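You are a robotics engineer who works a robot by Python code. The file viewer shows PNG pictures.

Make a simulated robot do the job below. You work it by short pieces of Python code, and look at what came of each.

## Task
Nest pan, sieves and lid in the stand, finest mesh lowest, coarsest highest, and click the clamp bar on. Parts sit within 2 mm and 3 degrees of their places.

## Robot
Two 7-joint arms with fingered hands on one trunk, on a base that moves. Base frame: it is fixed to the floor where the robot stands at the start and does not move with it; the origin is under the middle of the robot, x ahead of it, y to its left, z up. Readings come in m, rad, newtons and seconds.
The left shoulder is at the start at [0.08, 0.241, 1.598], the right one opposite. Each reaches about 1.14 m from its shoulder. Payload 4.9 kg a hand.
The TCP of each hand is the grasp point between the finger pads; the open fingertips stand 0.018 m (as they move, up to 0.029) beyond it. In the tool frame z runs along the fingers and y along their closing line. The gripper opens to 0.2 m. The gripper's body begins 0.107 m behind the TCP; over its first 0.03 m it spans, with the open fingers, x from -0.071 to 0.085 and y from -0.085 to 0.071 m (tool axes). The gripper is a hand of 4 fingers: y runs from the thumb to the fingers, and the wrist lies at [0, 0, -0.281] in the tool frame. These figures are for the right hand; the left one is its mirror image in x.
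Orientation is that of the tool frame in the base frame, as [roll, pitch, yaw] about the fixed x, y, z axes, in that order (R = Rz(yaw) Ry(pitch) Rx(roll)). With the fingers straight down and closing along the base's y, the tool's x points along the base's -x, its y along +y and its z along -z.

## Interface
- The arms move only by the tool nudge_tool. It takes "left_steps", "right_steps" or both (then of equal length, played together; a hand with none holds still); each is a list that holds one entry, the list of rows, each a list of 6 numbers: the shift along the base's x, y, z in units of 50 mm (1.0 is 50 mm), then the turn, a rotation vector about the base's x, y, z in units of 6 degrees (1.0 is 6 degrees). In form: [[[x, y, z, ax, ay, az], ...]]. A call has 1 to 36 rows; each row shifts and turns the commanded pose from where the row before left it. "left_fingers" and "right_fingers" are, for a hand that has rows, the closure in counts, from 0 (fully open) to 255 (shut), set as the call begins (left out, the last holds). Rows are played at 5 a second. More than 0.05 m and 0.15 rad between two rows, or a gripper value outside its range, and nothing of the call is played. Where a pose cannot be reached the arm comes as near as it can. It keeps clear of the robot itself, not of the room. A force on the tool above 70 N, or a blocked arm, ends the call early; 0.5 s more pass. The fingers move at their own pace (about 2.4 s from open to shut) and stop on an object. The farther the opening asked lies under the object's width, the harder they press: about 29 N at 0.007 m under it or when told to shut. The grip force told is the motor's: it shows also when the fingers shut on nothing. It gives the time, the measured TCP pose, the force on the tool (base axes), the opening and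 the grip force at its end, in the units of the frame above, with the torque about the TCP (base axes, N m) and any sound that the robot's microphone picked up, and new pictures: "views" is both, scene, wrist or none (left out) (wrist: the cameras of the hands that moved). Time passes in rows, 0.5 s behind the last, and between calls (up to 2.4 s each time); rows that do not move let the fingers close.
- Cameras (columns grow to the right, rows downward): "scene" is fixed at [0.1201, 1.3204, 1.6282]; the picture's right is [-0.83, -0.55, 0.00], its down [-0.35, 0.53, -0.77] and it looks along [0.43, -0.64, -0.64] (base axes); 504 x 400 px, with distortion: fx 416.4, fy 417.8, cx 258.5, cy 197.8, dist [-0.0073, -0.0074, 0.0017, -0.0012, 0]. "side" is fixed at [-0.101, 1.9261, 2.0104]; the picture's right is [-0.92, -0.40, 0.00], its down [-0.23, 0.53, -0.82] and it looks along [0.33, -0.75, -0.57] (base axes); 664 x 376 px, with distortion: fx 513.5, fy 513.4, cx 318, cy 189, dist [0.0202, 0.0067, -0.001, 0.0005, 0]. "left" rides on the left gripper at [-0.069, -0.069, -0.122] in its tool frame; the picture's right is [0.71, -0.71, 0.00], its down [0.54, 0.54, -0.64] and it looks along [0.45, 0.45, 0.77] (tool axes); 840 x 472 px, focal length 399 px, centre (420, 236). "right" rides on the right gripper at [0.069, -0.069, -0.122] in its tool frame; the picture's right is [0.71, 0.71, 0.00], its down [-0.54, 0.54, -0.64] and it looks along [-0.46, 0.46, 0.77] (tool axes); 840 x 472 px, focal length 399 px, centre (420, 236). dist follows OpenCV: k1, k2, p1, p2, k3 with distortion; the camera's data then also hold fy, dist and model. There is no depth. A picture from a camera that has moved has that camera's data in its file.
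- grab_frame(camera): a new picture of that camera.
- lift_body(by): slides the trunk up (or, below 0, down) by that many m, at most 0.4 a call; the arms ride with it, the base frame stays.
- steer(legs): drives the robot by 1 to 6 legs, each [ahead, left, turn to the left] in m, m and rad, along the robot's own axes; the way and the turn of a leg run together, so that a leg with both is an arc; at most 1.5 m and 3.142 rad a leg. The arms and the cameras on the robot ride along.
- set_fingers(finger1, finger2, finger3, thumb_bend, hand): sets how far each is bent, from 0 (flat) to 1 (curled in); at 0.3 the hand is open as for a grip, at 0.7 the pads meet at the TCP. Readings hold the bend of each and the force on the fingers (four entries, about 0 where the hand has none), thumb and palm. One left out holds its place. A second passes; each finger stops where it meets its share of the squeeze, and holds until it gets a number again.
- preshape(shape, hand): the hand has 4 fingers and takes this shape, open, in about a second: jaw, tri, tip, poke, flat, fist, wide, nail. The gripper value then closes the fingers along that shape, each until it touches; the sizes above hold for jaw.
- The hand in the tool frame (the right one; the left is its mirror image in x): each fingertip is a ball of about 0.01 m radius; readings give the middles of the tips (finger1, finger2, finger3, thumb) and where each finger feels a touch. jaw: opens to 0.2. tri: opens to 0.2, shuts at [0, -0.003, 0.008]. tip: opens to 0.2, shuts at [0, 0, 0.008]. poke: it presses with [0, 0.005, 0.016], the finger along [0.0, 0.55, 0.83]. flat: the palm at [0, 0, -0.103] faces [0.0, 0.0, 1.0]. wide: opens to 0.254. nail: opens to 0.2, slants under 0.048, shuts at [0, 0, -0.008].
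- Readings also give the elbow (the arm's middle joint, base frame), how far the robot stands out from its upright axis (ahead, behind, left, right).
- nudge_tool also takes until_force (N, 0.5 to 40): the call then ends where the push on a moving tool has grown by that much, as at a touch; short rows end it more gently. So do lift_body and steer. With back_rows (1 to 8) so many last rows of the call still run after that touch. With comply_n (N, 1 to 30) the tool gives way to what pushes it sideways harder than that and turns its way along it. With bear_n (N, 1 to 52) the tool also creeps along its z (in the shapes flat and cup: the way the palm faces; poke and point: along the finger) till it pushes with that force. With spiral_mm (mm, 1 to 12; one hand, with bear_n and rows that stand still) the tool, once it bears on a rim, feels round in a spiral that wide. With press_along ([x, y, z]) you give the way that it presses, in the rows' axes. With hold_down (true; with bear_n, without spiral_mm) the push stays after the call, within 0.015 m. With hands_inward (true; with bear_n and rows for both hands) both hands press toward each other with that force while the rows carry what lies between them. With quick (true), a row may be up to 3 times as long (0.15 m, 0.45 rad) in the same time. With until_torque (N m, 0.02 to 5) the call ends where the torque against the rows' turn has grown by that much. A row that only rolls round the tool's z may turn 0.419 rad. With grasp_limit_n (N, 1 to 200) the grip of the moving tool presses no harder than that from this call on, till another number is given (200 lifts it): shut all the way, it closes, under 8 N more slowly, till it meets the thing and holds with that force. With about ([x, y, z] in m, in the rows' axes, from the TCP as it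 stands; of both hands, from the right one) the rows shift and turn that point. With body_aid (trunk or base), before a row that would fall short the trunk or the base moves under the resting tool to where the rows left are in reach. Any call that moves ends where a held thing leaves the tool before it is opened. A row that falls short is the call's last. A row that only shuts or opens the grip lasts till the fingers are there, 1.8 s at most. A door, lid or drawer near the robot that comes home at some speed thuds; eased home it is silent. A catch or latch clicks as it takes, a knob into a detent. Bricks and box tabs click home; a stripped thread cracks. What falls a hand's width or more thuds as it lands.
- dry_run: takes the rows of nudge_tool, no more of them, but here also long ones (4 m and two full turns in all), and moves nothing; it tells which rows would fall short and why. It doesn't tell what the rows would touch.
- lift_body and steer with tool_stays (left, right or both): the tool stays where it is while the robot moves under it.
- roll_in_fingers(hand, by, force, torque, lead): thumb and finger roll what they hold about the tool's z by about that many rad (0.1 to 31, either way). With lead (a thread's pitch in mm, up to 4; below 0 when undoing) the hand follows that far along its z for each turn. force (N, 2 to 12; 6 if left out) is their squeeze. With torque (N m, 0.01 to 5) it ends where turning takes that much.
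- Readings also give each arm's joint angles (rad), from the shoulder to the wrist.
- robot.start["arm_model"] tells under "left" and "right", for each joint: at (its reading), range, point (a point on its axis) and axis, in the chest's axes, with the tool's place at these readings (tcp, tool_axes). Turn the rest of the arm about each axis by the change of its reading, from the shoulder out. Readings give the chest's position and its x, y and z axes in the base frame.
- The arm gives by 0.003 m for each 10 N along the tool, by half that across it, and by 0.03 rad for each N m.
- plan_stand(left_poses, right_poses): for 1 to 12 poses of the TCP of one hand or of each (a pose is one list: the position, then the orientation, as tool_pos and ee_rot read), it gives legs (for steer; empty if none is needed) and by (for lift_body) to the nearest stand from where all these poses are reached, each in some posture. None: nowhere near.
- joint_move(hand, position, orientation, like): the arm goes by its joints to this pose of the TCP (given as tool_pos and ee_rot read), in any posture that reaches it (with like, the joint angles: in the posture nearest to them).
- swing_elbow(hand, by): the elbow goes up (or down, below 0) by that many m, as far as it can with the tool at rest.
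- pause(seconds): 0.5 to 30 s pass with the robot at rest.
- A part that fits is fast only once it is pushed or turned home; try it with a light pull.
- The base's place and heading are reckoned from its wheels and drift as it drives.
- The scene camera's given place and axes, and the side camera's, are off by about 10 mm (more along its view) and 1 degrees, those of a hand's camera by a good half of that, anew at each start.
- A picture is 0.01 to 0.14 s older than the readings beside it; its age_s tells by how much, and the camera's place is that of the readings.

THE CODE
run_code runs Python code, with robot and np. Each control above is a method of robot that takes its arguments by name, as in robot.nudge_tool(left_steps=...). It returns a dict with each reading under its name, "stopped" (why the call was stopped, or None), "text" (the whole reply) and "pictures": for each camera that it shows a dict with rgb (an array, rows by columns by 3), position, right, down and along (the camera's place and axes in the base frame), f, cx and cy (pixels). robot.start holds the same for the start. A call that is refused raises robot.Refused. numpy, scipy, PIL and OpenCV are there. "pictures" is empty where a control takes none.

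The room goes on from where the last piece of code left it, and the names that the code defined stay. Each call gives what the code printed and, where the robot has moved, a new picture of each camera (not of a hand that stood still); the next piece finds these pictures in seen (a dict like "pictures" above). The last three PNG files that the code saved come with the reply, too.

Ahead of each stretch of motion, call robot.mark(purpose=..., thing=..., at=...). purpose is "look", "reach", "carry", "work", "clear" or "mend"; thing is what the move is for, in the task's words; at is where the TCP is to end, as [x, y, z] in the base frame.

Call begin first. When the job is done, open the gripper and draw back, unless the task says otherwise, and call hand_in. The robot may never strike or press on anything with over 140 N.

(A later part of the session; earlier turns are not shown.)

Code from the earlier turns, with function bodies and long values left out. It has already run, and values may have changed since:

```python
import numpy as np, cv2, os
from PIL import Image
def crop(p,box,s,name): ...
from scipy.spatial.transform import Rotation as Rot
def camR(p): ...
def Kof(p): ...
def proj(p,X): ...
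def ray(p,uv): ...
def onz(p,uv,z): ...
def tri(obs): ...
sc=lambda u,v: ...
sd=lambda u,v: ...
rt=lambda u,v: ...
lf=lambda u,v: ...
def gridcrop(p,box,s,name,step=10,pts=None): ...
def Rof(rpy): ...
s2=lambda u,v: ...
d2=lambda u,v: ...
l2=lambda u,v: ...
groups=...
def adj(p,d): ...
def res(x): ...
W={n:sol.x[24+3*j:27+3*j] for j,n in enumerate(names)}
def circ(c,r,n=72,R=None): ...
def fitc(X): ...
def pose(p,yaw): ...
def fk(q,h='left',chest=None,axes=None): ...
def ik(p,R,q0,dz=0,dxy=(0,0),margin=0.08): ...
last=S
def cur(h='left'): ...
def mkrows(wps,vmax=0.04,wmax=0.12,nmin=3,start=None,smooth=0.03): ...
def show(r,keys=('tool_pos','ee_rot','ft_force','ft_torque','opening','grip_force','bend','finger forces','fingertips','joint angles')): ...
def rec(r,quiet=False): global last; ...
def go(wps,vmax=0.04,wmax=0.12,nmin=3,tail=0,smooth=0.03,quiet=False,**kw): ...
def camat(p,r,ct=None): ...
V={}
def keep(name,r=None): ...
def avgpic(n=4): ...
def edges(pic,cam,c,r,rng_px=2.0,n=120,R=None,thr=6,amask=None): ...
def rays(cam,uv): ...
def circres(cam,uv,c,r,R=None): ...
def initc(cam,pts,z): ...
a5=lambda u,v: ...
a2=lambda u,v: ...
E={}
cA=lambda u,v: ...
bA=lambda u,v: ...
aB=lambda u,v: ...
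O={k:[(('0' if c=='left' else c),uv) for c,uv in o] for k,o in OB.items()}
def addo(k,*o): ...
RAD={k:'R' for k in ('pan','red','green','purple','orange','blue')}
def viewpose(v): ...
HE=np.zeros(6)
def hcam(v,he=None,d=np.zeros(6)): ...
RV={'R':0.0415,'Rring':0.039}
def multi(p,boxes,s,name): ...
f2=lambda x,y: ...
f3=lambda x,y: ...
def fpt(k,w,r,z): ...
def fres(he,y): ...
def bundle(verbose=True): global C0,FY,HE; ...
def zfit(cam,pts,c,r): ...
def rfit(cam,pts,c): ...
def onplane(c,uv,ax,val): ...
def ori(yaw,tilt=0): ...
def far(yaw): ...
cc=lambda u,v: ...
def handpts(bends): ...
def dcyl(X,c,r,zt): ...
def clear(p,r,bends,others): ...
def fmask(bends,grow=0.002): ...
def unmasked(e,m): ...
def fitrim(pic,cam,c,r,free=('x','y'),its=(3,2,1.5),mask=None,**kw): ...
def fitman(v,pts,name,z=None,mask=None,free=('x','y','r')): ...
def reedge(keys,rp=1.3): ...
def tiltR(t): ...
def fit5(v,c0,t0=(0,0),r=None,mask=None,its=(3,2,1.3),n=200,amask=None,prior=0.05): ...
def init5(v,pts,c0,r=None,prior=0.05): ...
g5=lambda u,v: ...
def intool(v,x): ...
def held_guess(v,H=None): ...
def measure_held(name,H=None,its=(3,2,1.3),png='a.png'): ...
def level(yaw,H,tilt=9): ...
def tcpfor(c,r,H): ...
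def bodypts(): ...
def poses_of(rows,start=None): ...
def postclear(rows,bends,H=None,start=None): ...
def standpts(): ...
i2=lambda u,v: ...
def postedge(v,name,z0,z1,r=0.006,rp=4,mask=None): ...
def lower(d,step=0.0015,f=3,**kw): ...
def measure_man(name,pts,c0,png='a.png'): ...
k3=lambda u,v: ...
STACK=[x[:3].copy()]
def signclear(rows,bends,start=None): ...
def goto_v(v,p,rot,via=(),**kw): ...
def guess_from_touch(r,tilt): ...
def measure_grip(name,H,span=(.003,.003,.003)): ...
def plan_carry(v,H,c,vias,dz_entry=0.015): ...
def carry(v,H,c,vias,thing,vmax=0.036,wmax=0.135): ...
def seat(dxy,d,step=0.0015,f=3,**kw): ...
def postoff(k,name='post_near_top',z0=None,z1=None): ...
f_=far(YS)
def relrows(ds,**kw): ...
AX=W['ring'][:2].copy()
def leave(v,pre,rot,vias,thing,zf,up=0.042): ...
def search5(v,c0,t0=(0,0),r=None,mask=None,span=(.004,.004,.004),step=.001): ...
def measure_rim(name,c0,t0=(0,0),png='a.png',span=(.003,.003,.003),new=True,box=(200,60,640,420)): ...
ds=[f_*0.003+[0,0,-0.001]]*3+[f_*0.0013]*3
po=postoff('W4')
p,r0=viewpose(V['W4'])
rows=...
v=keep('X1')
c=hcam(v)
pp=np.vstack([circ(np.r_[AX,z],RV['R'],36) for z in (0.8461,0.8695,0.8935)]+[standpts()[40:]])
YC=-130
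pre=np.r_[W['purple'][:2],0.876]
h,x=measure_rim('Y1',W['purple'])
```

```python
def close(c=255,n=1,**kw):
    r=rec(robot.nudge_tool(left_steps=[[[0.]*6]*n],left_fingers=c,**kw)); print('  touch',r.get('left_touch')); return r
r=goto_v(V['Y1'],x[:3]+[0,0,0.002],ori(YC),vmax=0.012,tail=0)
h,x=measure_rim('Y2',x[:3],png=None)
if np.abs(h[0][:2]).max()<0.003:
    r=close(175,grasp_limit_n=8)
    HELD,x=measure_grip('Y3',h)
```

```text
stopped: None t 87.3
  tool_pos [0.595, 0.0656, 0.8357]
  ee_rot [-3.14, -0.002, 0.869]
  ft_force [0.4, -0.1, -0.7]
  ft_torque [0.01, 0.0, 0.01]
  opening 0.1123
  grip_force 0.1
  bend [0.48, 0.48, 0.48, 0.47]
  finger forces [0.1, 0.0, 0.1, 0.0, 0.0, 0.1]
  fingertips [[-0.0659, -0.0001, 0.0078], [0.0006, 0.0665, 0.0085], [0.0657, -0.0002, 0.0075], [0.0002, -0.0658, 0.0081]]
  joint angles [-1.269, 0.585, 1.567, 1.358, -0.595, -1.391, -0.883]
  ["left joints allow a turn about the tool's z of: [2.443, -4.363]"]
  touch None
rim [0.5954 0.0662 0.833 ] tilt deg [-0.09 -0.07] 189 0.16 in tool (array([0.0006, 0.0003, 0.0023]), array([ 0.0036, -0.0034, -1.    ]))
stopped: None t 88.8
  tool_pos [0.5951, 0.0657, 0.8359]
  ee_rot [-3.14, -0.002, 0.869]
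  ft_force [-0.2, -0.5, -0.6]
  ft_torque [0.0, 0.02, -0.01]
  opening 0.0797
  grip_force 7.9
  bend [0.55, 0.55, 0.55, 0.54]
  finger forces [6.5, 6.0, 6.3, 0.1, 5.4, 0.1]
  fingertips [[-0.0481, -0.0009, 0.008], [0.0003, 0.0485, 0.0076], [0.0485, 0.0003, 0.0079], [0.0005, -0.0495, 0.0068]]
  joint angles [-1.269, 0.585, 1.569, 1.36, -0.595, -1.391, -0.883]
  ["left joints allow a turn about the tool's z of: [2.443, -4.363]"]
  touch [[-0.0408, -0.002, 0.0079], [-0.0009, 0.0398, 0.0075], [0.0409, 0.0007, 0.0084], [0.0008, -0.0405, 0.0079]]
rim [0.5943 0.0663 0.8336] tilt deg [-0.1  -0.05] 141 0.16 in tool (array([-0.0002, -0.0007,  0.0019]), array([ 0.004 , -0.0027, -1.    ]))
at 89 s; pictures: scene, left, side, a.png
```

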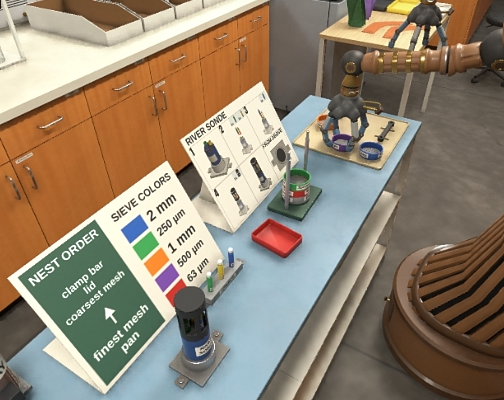

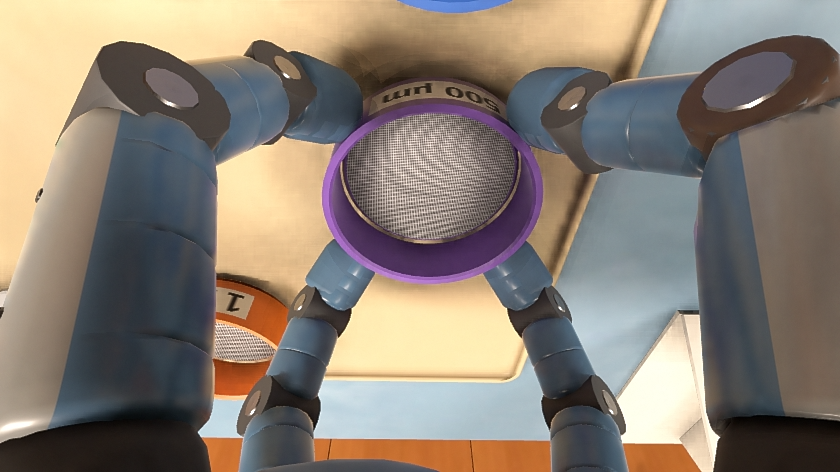

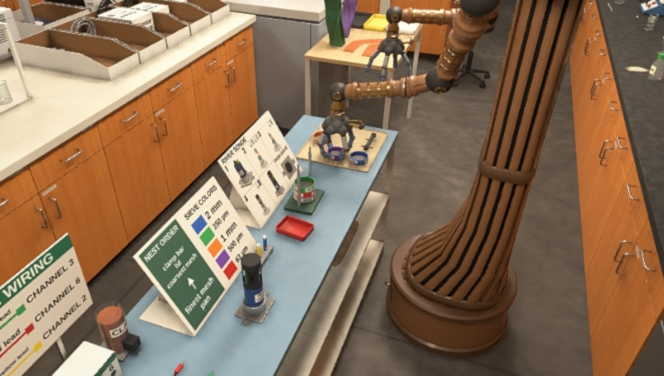

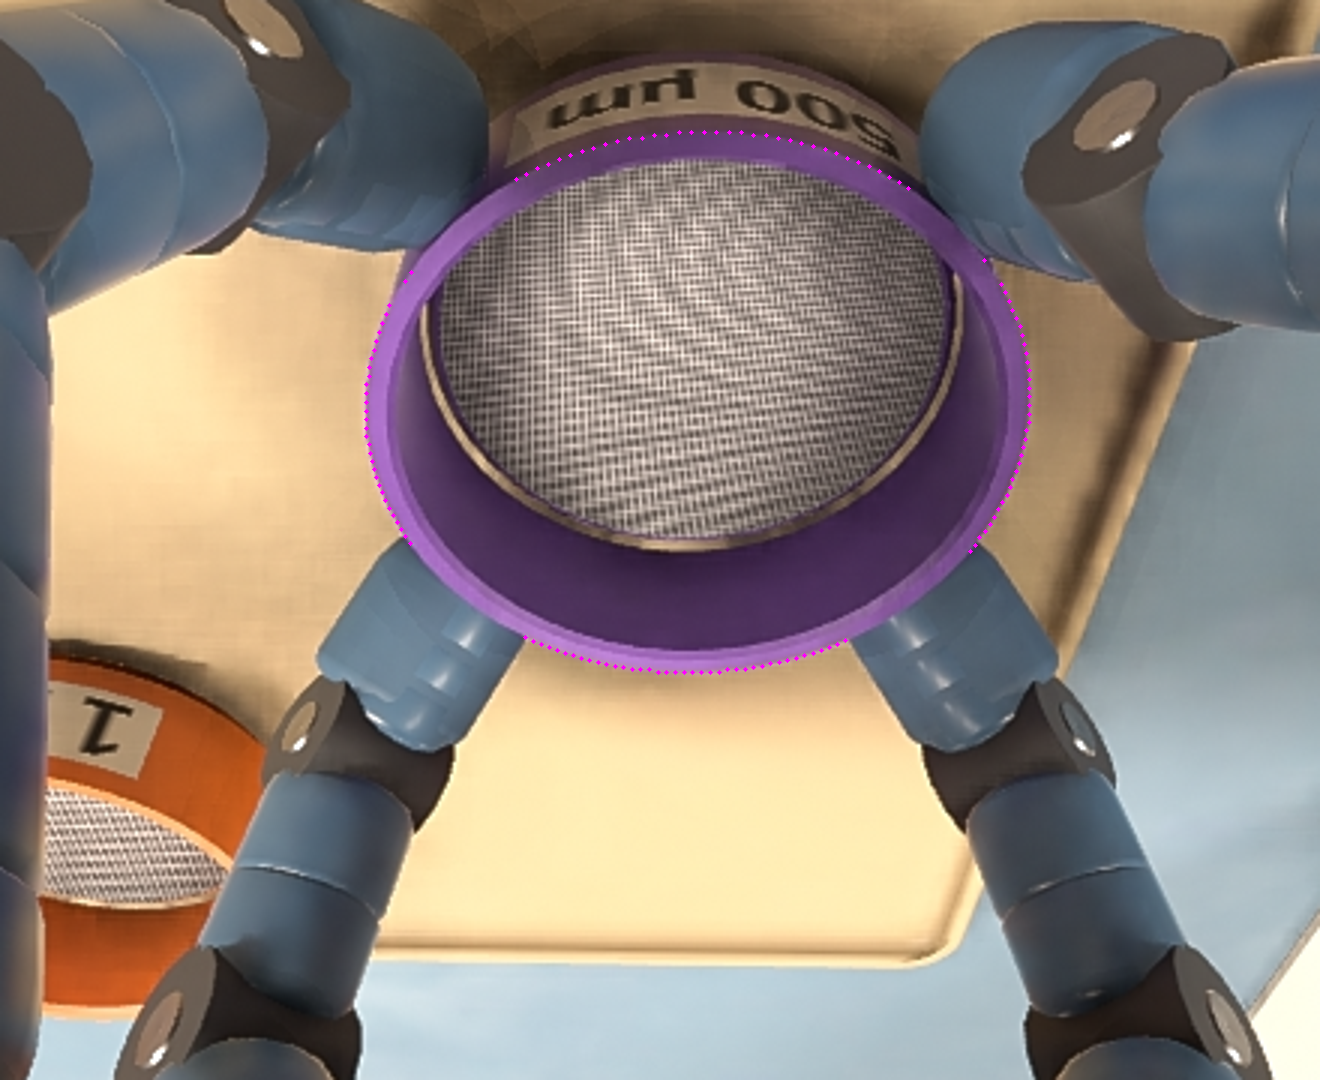

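```python
YC=-129.9
def levelC(yaw,H):
    r=ori(yaw); n=r.apply(H[1]); return Rot.from_rotvec(np.cross(n,[0,0,1.]))*r
def heldpts(H):
    return np.vstack([np.c_[circ(H[0]+[0,0,dz],0.041,24),np.zeros(24)] for dz in (0,0.014,0.028)])
def postclear2(rows,bends,extra=None,start=None):
    B=np.vstack([bodypts(),handpts(bends)]+([extra] if extra is not None else [])); best=(9,None)
    for p,r in poses_of(rows,start):
        X=p+r.apply(B[:,:3])
        for k in ('post_near_top','post_far_top'):
            d=dcyl(X,W[k],.006,1.016)-B[:,3]
            if d.min()<best[0]: best=(round(float(d.min()),4),k,p.round(3),B[d.argmin()].round(3))
    return best
def carryC(v,H,zend,thing,vias):
    st=viewpose(v); rs=levelC(YC,H); top=tcpfor(np.r_[AX,1.062],rs,H); end=tcpfor(np.r_[AX,zend],rs,H)
    wp=list(vias)+[(top+[0,-0.15,-0.002],rs),(top,rs),(end,rs)]
    rows=mkrows(wp,0.036,0.12,start=st,smooth=0.018)
    pc=postclear2(rows,last['left_bend'],heldpts(H),start=st); sg=signclear(rows,last['left_bend'],start=st); print(len(rows),pc,sg)
    t=robot.dry_run(left_steps=[rows])['text']; print(t)
    assert pc[0]>0.008 and sg[0]>0.015 and 'every row is in reach' in t and len(rows)<=35
    robot.mark(purpose="carry",thing=thing,at=[float(AX[0]),float(AX[1]),float(STACK[-1][2]+0.026)])
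    r=rec(robot.nudge_tool(left_steps=[rows+[[0.]*6]])); print('  touch',r.get('left_touch')); return r
p,r0=viewpose(V['Y3'])
r=carryC(V['Y3'],HELD,1.02,"500 µm sieve (purple)",[(p+[0,0,0.06],None)])
if not r['stopped']:
    HELD,x=measure_grip('Y4',HELD,span=(.001,.001,.001)); print('err',x[:2]-AX)
    v=V['Y4']; c=hcam(v)
    gridcrop(v['pic'],(150,0,710,472),2,'b.png',pts=proj(c,np.vstack([circ(STACK[-1],RV['R'],40),standpts()[40:]])))
```

```text
17 (0.0133, 'post_far_top', array([0.586, 0.417, 1.058]), array([-0.029,  0.028,  0.03 ,  0.   ])) (np.float64(0.1197), array([0.595, 0.066, 0.836]), array([ 0.064,  0.   , -0.009,  0.014]))
every row is in reach
left fingertips at the last pose, as now bent (base frame): [[0.555, 0.391, 1.015], [0.623, 0.397, 1.015], [0.617, 0.464, 1.015], [0.549, 0.459, 1.016]]
stopped: None t 92.9
  tool_pos [0.5867, 0.429, 1.0222]
  ee_rot [3.14, -0.004, 0.878]
  ft_force [-0.9, -0.5, 0.5]
  ft_torque [-0.01, 0.01, -0.02]
  opening 0.0798
  grip_force 8.2
  bend [0.55, 0.55, 0.55, 0.54]
  finger forces [6.4, 5.6, 6.4, 0.0, 5.6, 0.0]
  fingertips [[-0.0481, -0.0009, 0.008], [0.0003, 0.0485, 0.0076], [0.0485, 0.0003, 0.0079], [0.0005, -0.0495, 0.0068]]
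  joint angles [-0.653, 0.749, 1.555, 1.765, -0.756, -1.721, -1.733]
  ["left joints allow a turn about the tool's z of: [1.745, -5.061]"]
  touch [[-0.0412, -0.0021, 0.0075], [-0.0013, 0.0398, 0.0078], [0.0412, 0.0002, 0.0083], [0.001, -0.041, 0.0079]]
rim [0.5851 0.43   1.0203] tilt deg [-0.2  -0.16] 126 0.19 in tool (array([-0.0001, -0.0008,  0.002 ]), array([ 0.0038, -0.0027, -1.    ]))
err [-0.0003  0.0026]
at 93 s; pictures: scene, left, side, a.png, b.png
```

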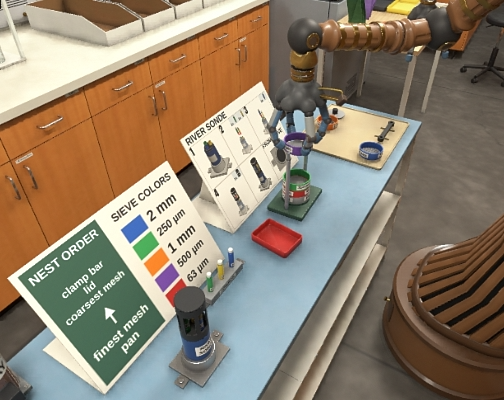

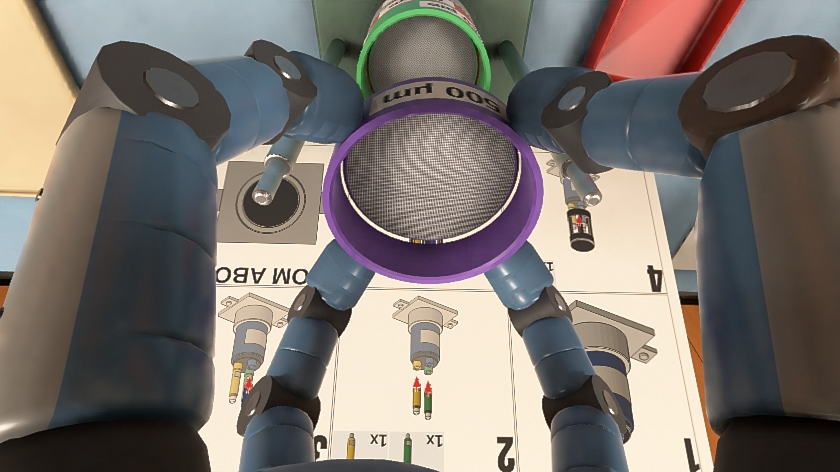

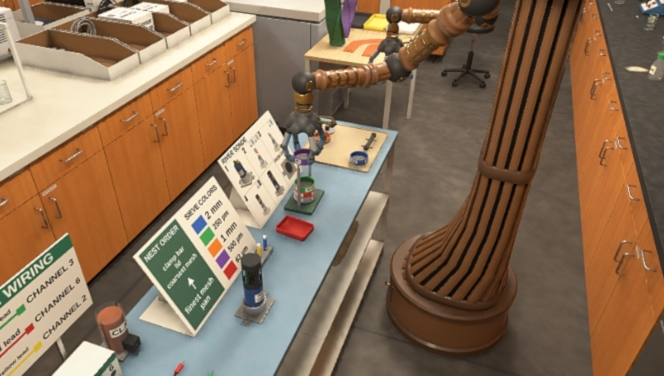

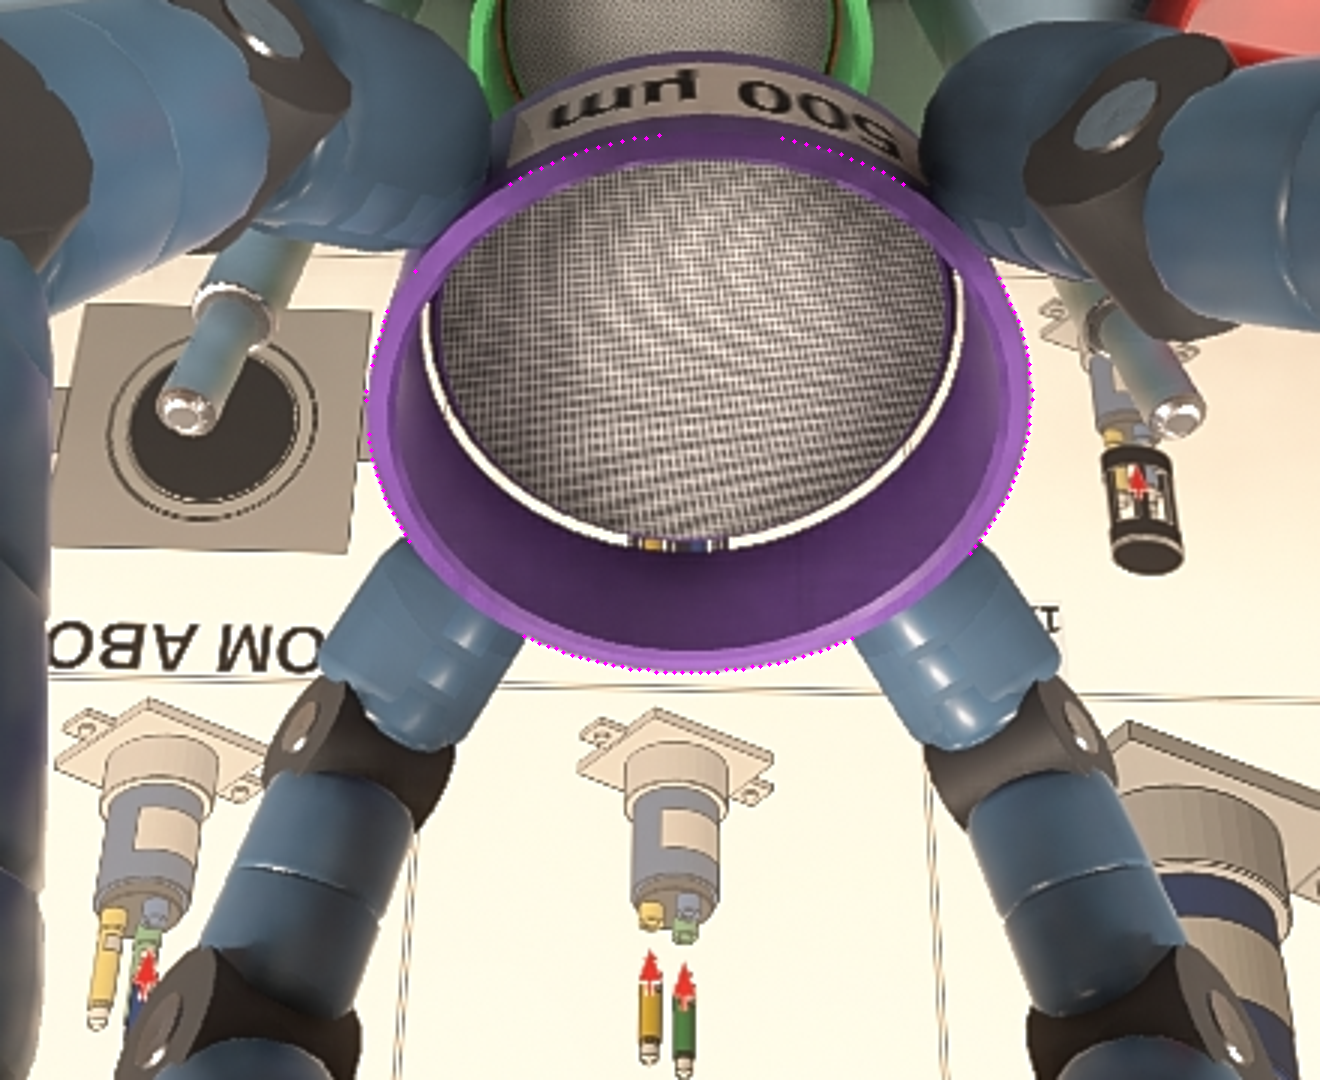

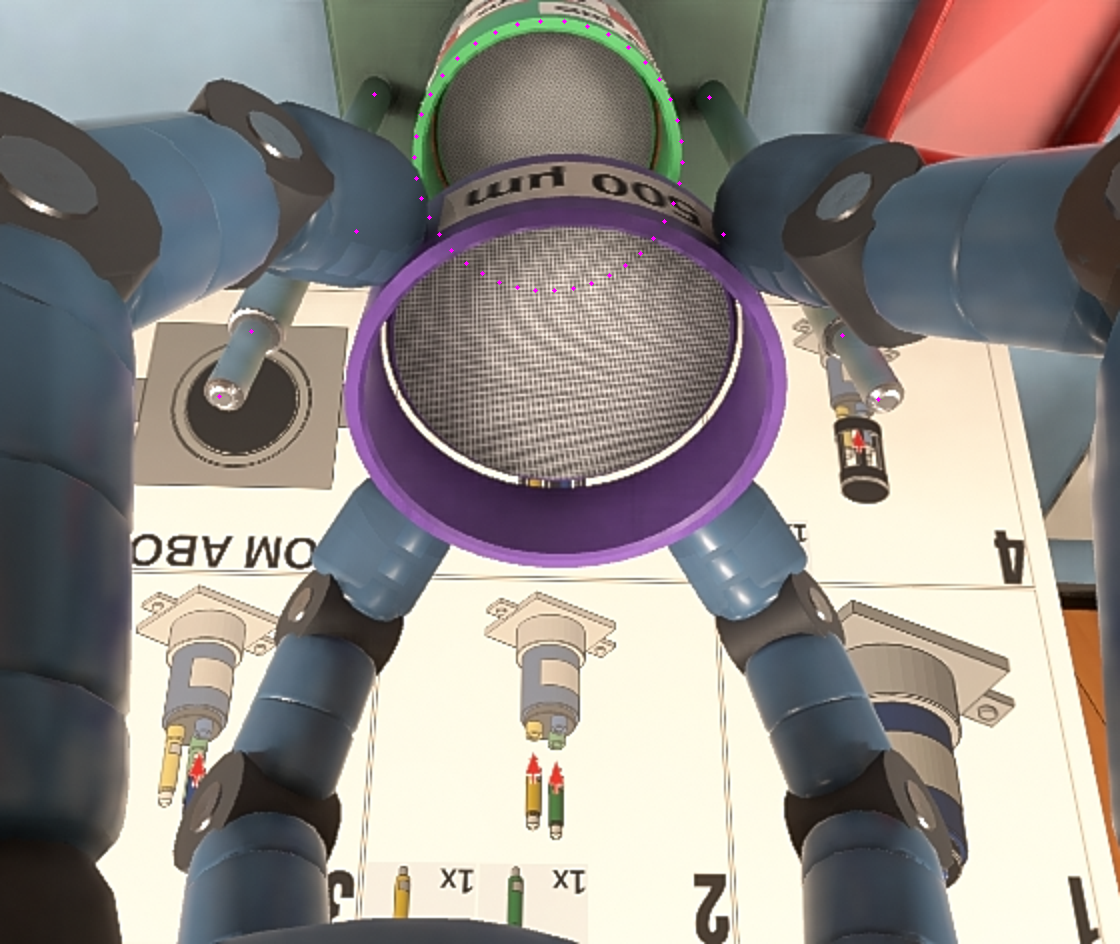

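```python
def zooms(pic,centres,half=22,s=10,name='a.png',pts=None):
    ims=[]
    for u,v_ in centres:
        b=(int(u)-half,int(v_)-half,int(u)+half,int(v_)+half); print(b[:2],end=' ')
        im=np.array(Image.fromarray(pic['rgb']).crop(b).resize((2*half*s,2*half*s),Image.BICUBIC))
        if pts is not None:
            for a,b_ in pts: cv2.circle(im,(int(round((a-b[0])*s)),int(round((b_-b[1])*s))),2,(255,0,255),-1)
        ims.append(im)
    if len(ims)==4: im=np.vstack([np.hstack(ims[:2]),np.hstack(ims[2:])])
    else: im=np.hstack(ims)
    Image.fromarray(im).save(name); print()
v=V['Y4']; c=hcam(v)
zooms(v['pic'],[(263,195),(591,197),(337,50),(505,50)],s=12,pts=proj(c,np.vstack([circ(np.r_[W[k][:2],z],rr,16) for k in('post_far_top','post_near_top') for z,rr in((0.818,.006),(1.0131,.003),(0.9893,.006))])))
xg,e,sd_=fitrim(v['pic'],c,np.r_[0.5845,0.428,0.8935],RV['R'],free=('x','y','z'),its=(2,1.5,1.2),amask=lambda a:95<a<280); print(xg,len(e),sd_)
gridcrop(v['pic'],(330,0,520,110),6,'b.png',pts=e)
```

```text
(241, 173) (569, 175) (315, 28) (483, 28) 
[0.5839 0.428  0.8956 0.0408] 48 0.19
at 93 s; pictures: a.png, b.png
```

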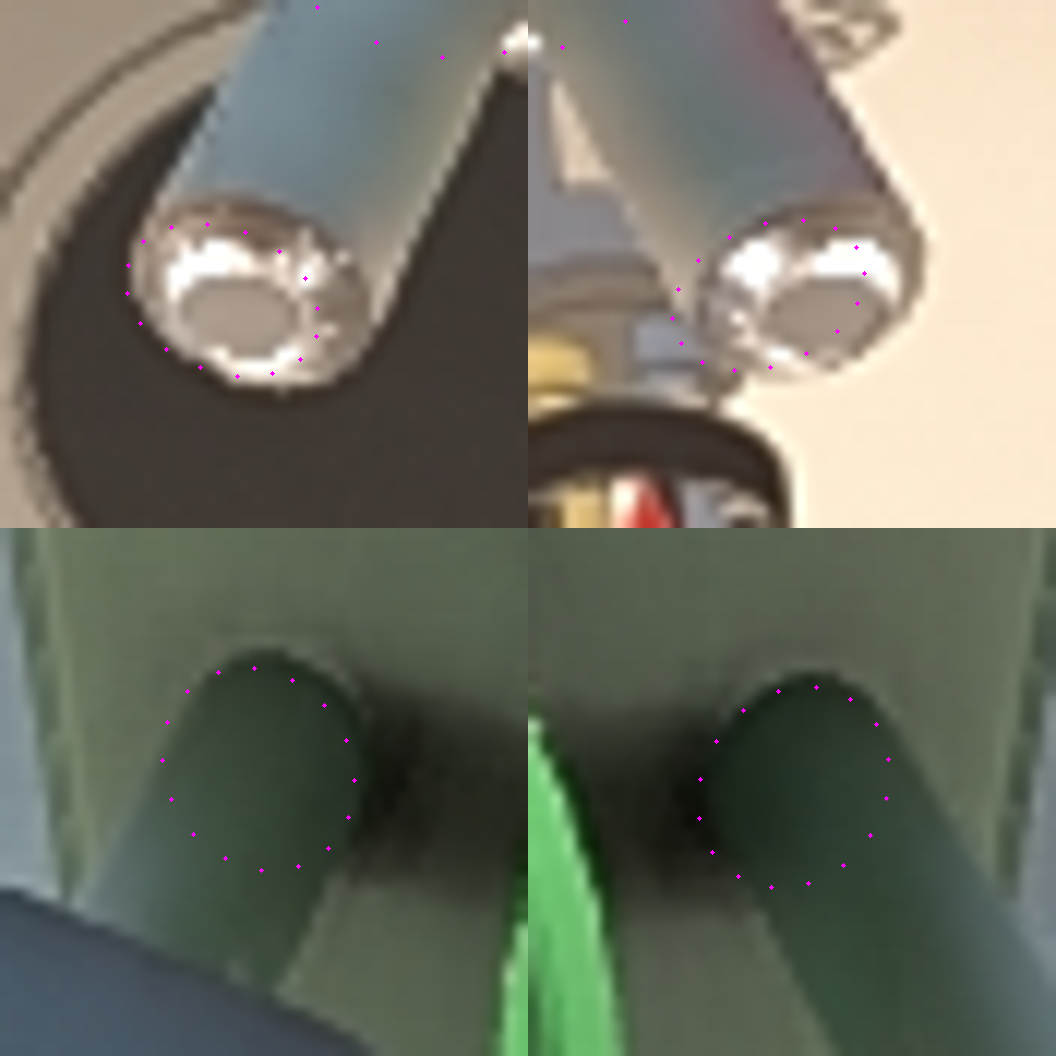

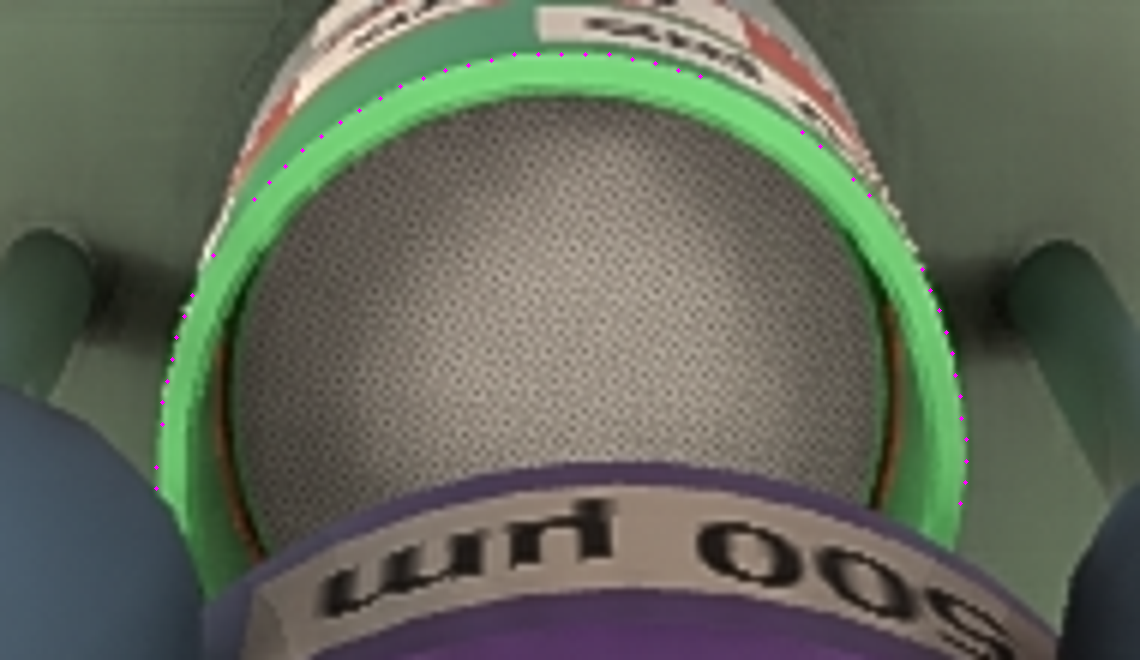

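```python
addo('post_far_top',('Y4',(261.0,198.9))); addo('post_near_top',('Y4',(593.6,200.75)))
for k,d in (('post_far_base',(8/12,-18/12)),('post_near_base',(8/12,-14/12))):
    uv=proj(c,np.r_[W[k.replace('base','top')][:2],0.818])[0]+d; addo(k,('Y4',tuple(uv)))
W['gs']=np.array([0.585,0.428,0.8935]); O['gs']=[]; RAD['gs']='R'; E[('Y4','gs')]=e
for k in ('W4','X1'):
    v_=V[k]; m=fmask(v_['r']['left_bend'],-0.002); c_=search5(v_,W['gs'],mask=m,span=(.003,.003,.003),step=.0006); x_,e_,sd_=fit5(v_,c_[:3],c_[3:],mask=m,its=(1.5,1.2)); print(k,x_,len(e_),sd_); E[(k,'gs')]=e_
# post centre lines in the close views
for k,nm,z0,z1 in (('W4','post_near_top',0.87,0.93),('X1','post_near_top',0.89,0.93),('X1','post_far_top',0.85,0.94)):
    o,s_=postedge(V[k],nm,z0,z1); g=np.abs(o[:,2]-0.0118)<0.0007; print(k,nm,g.sum(),np.median(o[g,1]),s_)
O['post_far_base']=[o_ for o_ in O['post_far_base'] if o_[0]!='B']
groups['base']=['base_nf','base_ff','base_nb','base_fb']; groups['pb']=['post_near_base','post_far_base']
W0=dict(W); HE0=HE.copy()
bundle(['ring','gs','post_near_top','post_far_top','post_near_base','post_far_base','post_near_sh','knob','eye_near','eye_far','orange','blue'])
```

```text
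W4 [ 0.5849  0.4284  0.894  -0.0023 -0.0014] 190 0.2
X1 [ 0.5837  0.4262  0.8933 -0.0001  0.0011] 188 0.17
W4 post_near_top 12 0.0005336946468949676 [-0.7992  0.601   0.    ]
X1 post_near_top 14 8.192463770814608e-05 [-0.8157  0.5785  0.    ]
X1 post_far_top 8 3.9007229334925495e-05 [-0.5858  0.8104  0.    ]
cost 88.757591049601 HE [ 0.0009  0.0089  0.0026 -0.0043  0.0127 -0.0075] +- [0.0004 0.0004 0.0019 0.0009 0.001  0.0015] {'R': np.float64(0.04089108879687552), 'Rring': np.float64(0.03804326042811143)}
{'A': array([-0.0003, -0.0003,  0.    , -0.0007,  0.0002,  0.0002]), 'B': array([ 0.0006,  0.0001,  0.0005, -0.0003, -0.0008, -0.0004]), '0': array([ 0.    ,  0.0015, -0.    ,  0.0002,  0.0003, -0.0003]), 'C': array([ 0.0001,  0.    , -0.0001, -0.0003,  0.0001,  0.001 ]), 'D': array([-0.0004, -0.0001, -0.0001, -0.0005, -0.0001, -0.0007]), 'W4': array([-0.0004, -0.0007, -0.0003,  0.0002,  0.0003, -0.0001]), 'X1': array([ 0.0001,  0.0005,  0.0006,  0.0004, -0.0001,  0.0002]), 'Y4': array([ 0.0002, -0.0003, -0.0005,  0.0003, -0.0002, -0.0001])}
[[ 0.0118  0.1024 -0.0201]
 [ 0.0112  0.0931 -0.0568]
 [ 0.0121  0.0943 -0.0141]
 [ 0.0132  0.082  -0.0504]]
knob [ 0.7215 -0.1348  0.835 ] [0.0016 0.0021 0.0024] [('scene', [0.1, 0.1]), ('side', [-0.0, -0.0]), ('right', [-0.0, 0.1])]
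eye_far [ 0.4963 -0.1709  0.8262] [0.0012 0.0021 0.0023] [('scene', [0.1, 0.1]), ('side', [-0.2, -0.2]), ('right', [0.0, -0.0])]
eye_near [ 0.4895 -0.0427  0.8263] [0.0007 0.001  0.0023] [('scene', [0.1, 0.1]), ('side', [0.2, -0.0]), ('B', [-0.1, 0.0])]
post_near_top [0.5797 0.492  1.0149] [0.0004 0.0006 0.0019] [('scene', [0.1, -0.1]), ('side', [-0.0, -0.8]), ('0', [-0.4, -0.0]), ('A', [0.6, 0.6]), ('Y4', [-0.6, -0.1])]
post_near_base [0.5797 0.4918 0.817 ] [0.0004 0.0007 0.0021] [('scene', [0.1, 0.3]), ('side', [0.0, 0.3]), ('A', [0.2, -0.1]), ('Y4', [0.3, 0.1])]
post_far_base [0.591  0.3637 0.8165] [0.0005 0.0006 0.0021] [('scene', [0.2, -0.4]), ('side', [0.1, 0.1]), ('A', [0.2, 0.7]), ('Y4', [0.3, -0.0])]
ring [0.5854 0.4281 0.8211] [0.0004 0.0006 0.0021] [('scene', [0.1, -1.0]), ('side', [-0.1, -0.8])]
blue [0.4875 0.0609 0.8354] [0.0005 0.0006 0.0019] [('scene', [-0.0, 0.3]), ('side', [0.1, 0.3])]
orange [ 0.7081 -0.0407  0.8355] [0.0006 0.0004 0.0019] [('scene', [0.3, 0.3]), ('side', [0.3, 0.1])]
post_far_top [0.591  0.364  1.0149] [0.0005 0.0005 0.0019] [('A', [-0.1, 0.1]), ('Y4', [-0.1, -0.1])]
post_near_sh [0.5797 0.4918 0.9909] [0.0005 0.0007 0.0019] [('A', [0.1, -0.1]), ('0', [-0.1, -0.0])]
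gs [0.5845 0.4278 0.895 ] [0.0004 0.0005 0.0019] []
at 93 s; pictures: none, as the robot has not moved
```

```python
dzg=0.0042-HE[2]; HE[2]=0.0042
for k in W: W[k]=W[k]-[0,0,dzg]
AX=((W['post_near_top']+W['post_far_top'])/2)[:2]; print(AX,W['post_near_top'],W['gs'])
STACK[-1]=W['gs'].copy()
HELD,x=measure_rim('Y4',x[:3],x[3:],new=False,png=None,span=(.001,.001,.001))
rs=levelC(YC,HELD); aim=AX+[-0.0003,0]
r=goto_v(V['Y4'],tcpfor(np.r_[aim-[0.0002,-0.0003],0.931],rs,HELD),rs,vmax=0.022)
HELD,x=measure_grip('Y5',HELD,span=(.001,.001,.001))
def standfix(k,z0=None,z1=None):
    """apparent shift of the stand in view k, from both posts' centre lines"""
    v=V[k]; A=[];b=[]; m=fmask(v['r']['left_bend'],0.001); cam=hcam(v)
    for nm in('post_near_top','post_far_top'):
        os=[]
        for a,b_,rr in ((0.83,0.905,.006),(0.91,0.983,.006),(0.995,1.008,.004)):
            o,s_=postedge(v,nm,a,b_,r=rr,rp=6)
            for z,off,wd in o:
                u=proj(cam,np.r_[W[nm][:2],z])[0]
                if abs(wd-2*rr+0.0002)<0.0005 and not m[int(u[1]),int(u[0])]: os.append((z,off))
        os=np.array(os)
        if len(os): print(' ',nm,len(os),'z',os[:,0].min().round(3),os[:,0].max().round(3),'off mm',(np.median(os[:,1])*1000).round(2),(os[:,1].std()*1000).round(2)); A.append(s_[:2]); b.append(np.median(os[:,1]))
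    if not A: return np.zeros(2)
    return np.linalg.lstsq(np.array(A),np.array(b),rcond=None)[0]
d=standfix('Y5'); print('shift',d,'err',x[:2]-AX-d)
```

```text
[0.5854 0.428 ] [0.5797 0.492  1.0133] [0.5845 0.4278 0.8934]
rim [0.5853 0.43   1.02  ] tilt deg [-0.17 -0.2 ] 125 0.19 in tool (array([ 0.    , -0.0007,  0.0023]), array([ 0.0028, -0.0029, -1.    ]))
stopped: None t 94.6
  tool_pos [0.5866, 0.4262, 0.9332]
  ee_rot [3.14, -0.002, 0.878]
  ft_force [0.8, 0.0, 0.1]
  ft_torque [0.02, 0.03, -0.01]
  opening 0.0798
  grip_force 7.8
  bend [0.55, 0.55, 0.55, 0.54]
  finger forces [6.4, 5.5, 6.4, 0.0, 5.6, 0.0]
  fingertips [[-0.0481, -0.0009, 0.008], [0.0003, 0.0485, 0.0076], [0.0485, 0.0003, 0.0079], [0.0005, -0.0495, 0.0068]]
  joint angles [-0.658, 0.688, 1.623, 1.606, -0.682, -1.562, -1.67]
  ["left joints allow a turn about the tool's z of: [1.745, -5.061]"]
  touch [[-0.0412, -0.0021, 0.0075], [-0.0009, 0.0385, 0.0082], [0.0408, 0.0007, 0.0078], [0.0012, -0.0404, 0.0074]]
rim [0.586 0.427 0.931] tilt deg [-0.14 -0.06] 133 0.2 in tool (array([-0.    , -0.0007,  0.0022]), array([ 0.0034, -0.0021, -1.    ]))
  post_near_top 10 z 0.893 0.966 off mm -1.33 0.11
  post_far_top 7 z 0.905 0.938 off mm -0.02 0.08
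shift [ 0.0012 -0.0007] err [-0.0006 -0.0003]
at 95 s; pictures: scene, left, side, a.png
```

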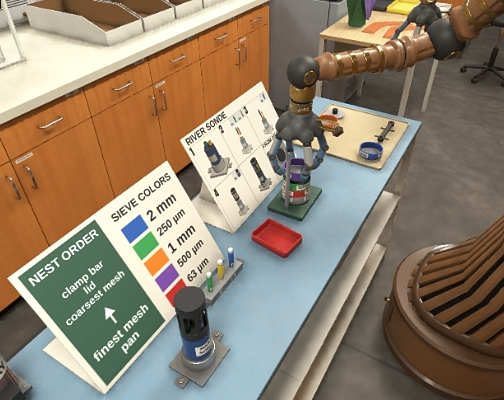

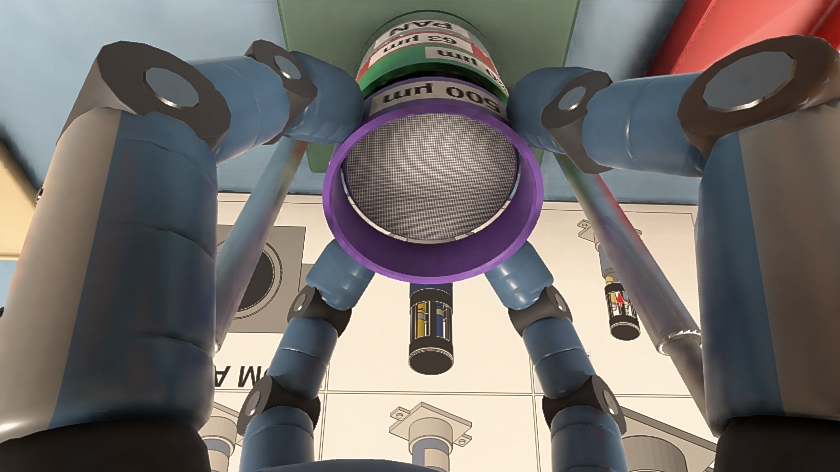

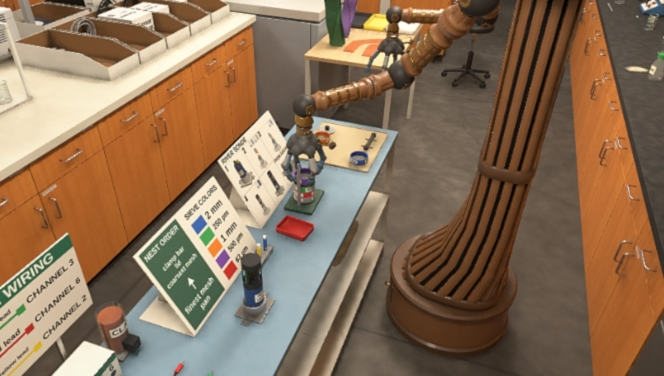

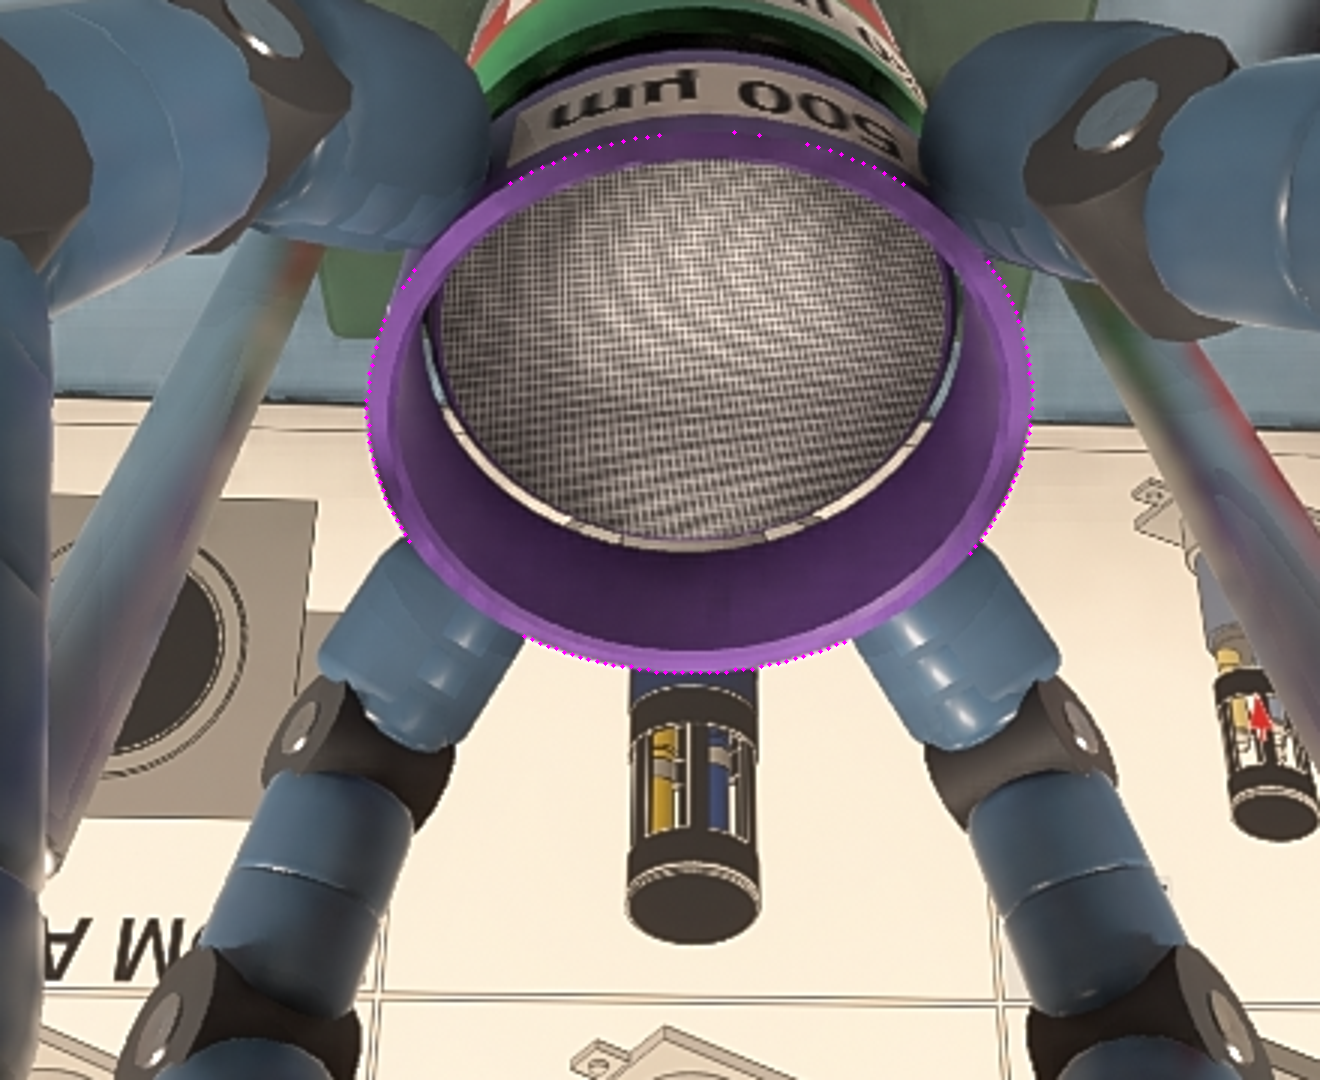

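```python
r=seat([0.0003,0.0002],0.018)
HELD,x=measure_grip('Y6',HELD,span=(.0015,.0015,.0015),); d=standfix('Y6'); print('err',x[:2]-AX-d,'dz',x[2]-STACK[-1][2])
```

```text
stopped: stopped in row 12 (left hand): the force on the tool changed by as much as was asked; the commanded pose now lies on the row's line, as far along as the tool got t 97.6
  tool_pos [0.5866, 0.4255, 0.9203]
  ee_rot [-3.138, -0.003, 0.869]
  ft_force [-1.1, -0.2, 0.6]
  ft_torque [0.01, 0.01, 0.02]
  opening 0.0785
  grip_force 8.0
  bend [0.55, 0.55, 0.55, 0.54]
  finger forces [6.5, 5.1, 6.9, 0.0, 5.5, 0.1]
  fingertips [[-0.0481, -0.0009, 0.008], [0.0003, 0.0485, 0.0076], [0.0475, -0.001, 0.0077], [0.0006, -0.0488, 0.0079]]
  joint angles [-0.654, 0.672, 1.623, 1.573, -0.67, -1.536, -1.656]
  ["left joints allow a turn about the tool's z of: [1.745, -5.061]", "stopped in row 12 (left hand): the force on the tool changed by as much as was asked; the commanded pose now lies on the row's line, as far along as the tool got"]
  touch [[-0.0413, -0.0023, 0.0071], [-0.0008, 0.0405, 0.0077], [0.0415, 0.0002, 0.0082], [0.0012, -0.0413, 0.0078]]
rim [0.5864 0.4268 0.9174] tilt deg [ 0.01 -0.09] 132 0.19 in tool (array([ 0.0001, -0.0008,  0.0023]), array([ 0.003 , -0.0042, -1.    ]))
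  post_near_top 9 z 0.888 0.949 off mm -1.27 0.08
  post_far_top 7 z 0.893 0.927 off mm -0.24 0.06
err [ 0.     -0.0004] dz 0.024035377462162
at 98 s; pictures: scene, left, side, a.png
```

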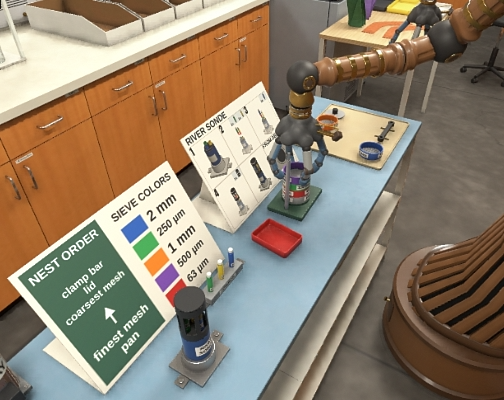

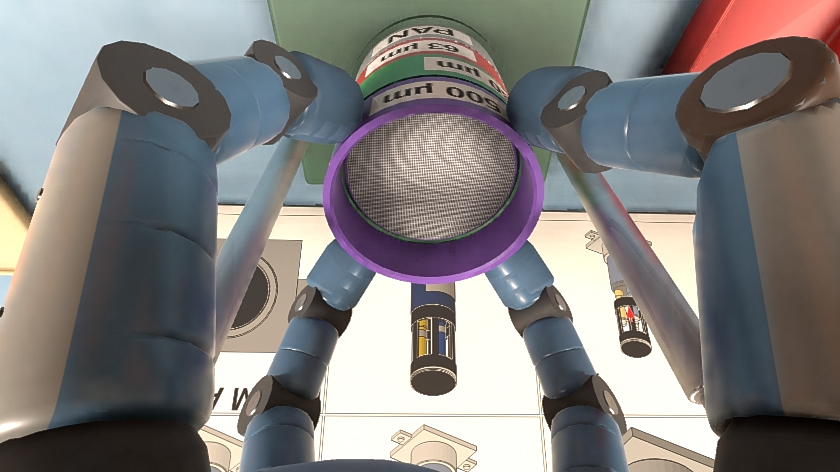

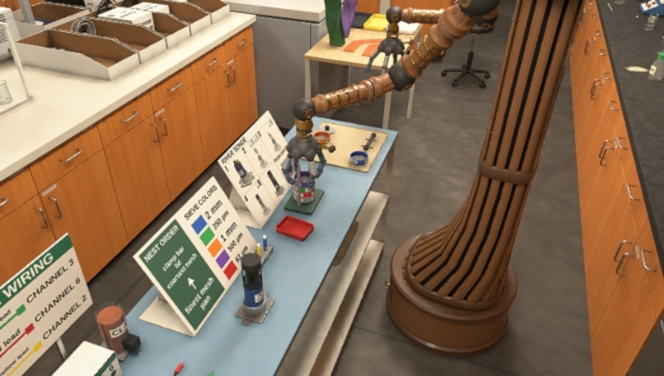

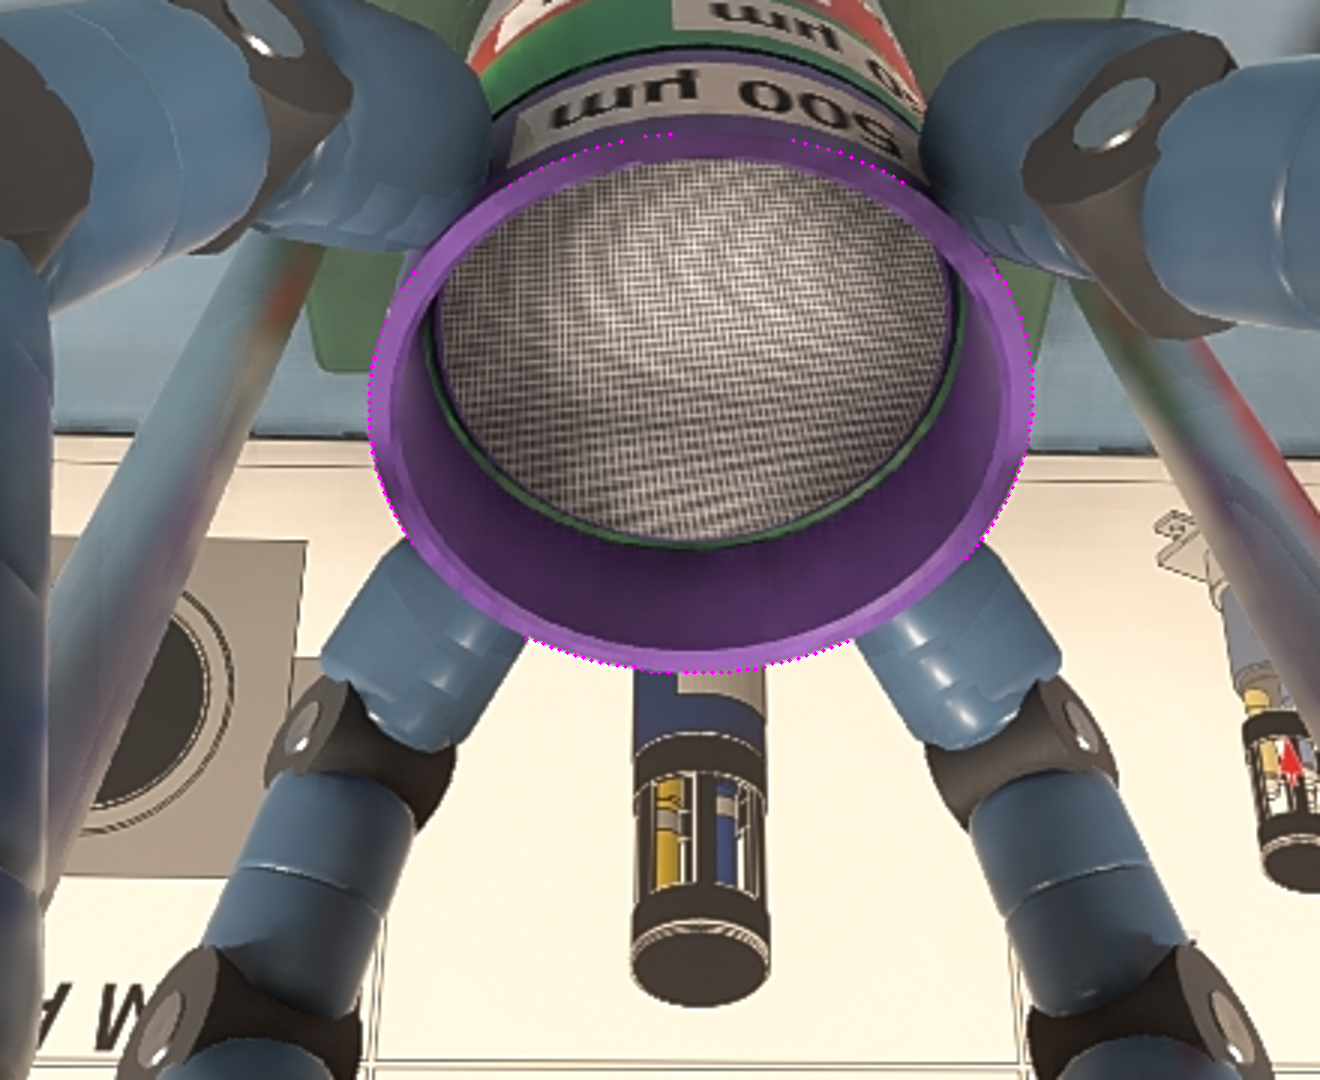

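```python
robot.mark(purpose="clear",thing="500 µm sieve (purple)",at=[float(AX[0]),float(AX[1]),1.05])
r=close(115)
h,x=measure_rim('Y7',x[:3],span=(.002,.002,.0015)); d=standfix('Y7'); print('err',x[:2]-AX-d,'dz',x[2]-STACK[-1][2])
```

```text
stopped: None t 99.3
  tool_pos [0.5866, 0.4256, 0.9198]
  ee_rot [-3.14, -0.003, 0.869]
  ft_force [0.2, 0.8, -1.2]
  ft_torque [0.02, 0.01, 0.0]
  opening 0.1091
  grip_force 0.0
  bend [0.48, 0.48, 0.48, 0.48]
  finger forces [0.0, 0.0, 0.1, 0.0, 0.1, 0.0]
  fingertips [[-0.0643, -0.0011, 0.0077], [0.0005, 0.0639, 0.0078], [0.0637, 0.0007, 0.0079], [-0.0003, -0.0643, 0.0083]]
  joint angles [-0.654, 0.672, 1.623, 1.573, -0.67, -1.536, -1.658]
  ["left joints allow a turn about the tool's z of: [1.745, -5.061]"]
  touch None
rim [0.5861 0.4268 0.9179] tilt deg [-0.04  0.  ] 184 0.2 in tool (array([-0.0001, -0.0008,  0.0016]), array([ 0.0031, -0.0021, -1.    ]))
  post_near_top 18 z 0.853 0.966 off mm -1.12 0.1
  post_far_top 17 z 0.853 0.949 off mm -0.36 0.07
err [-0.0001 -0.0004] dz 0.024466661908200016
at 99 s; pictures: scene, left, side, a.png
```

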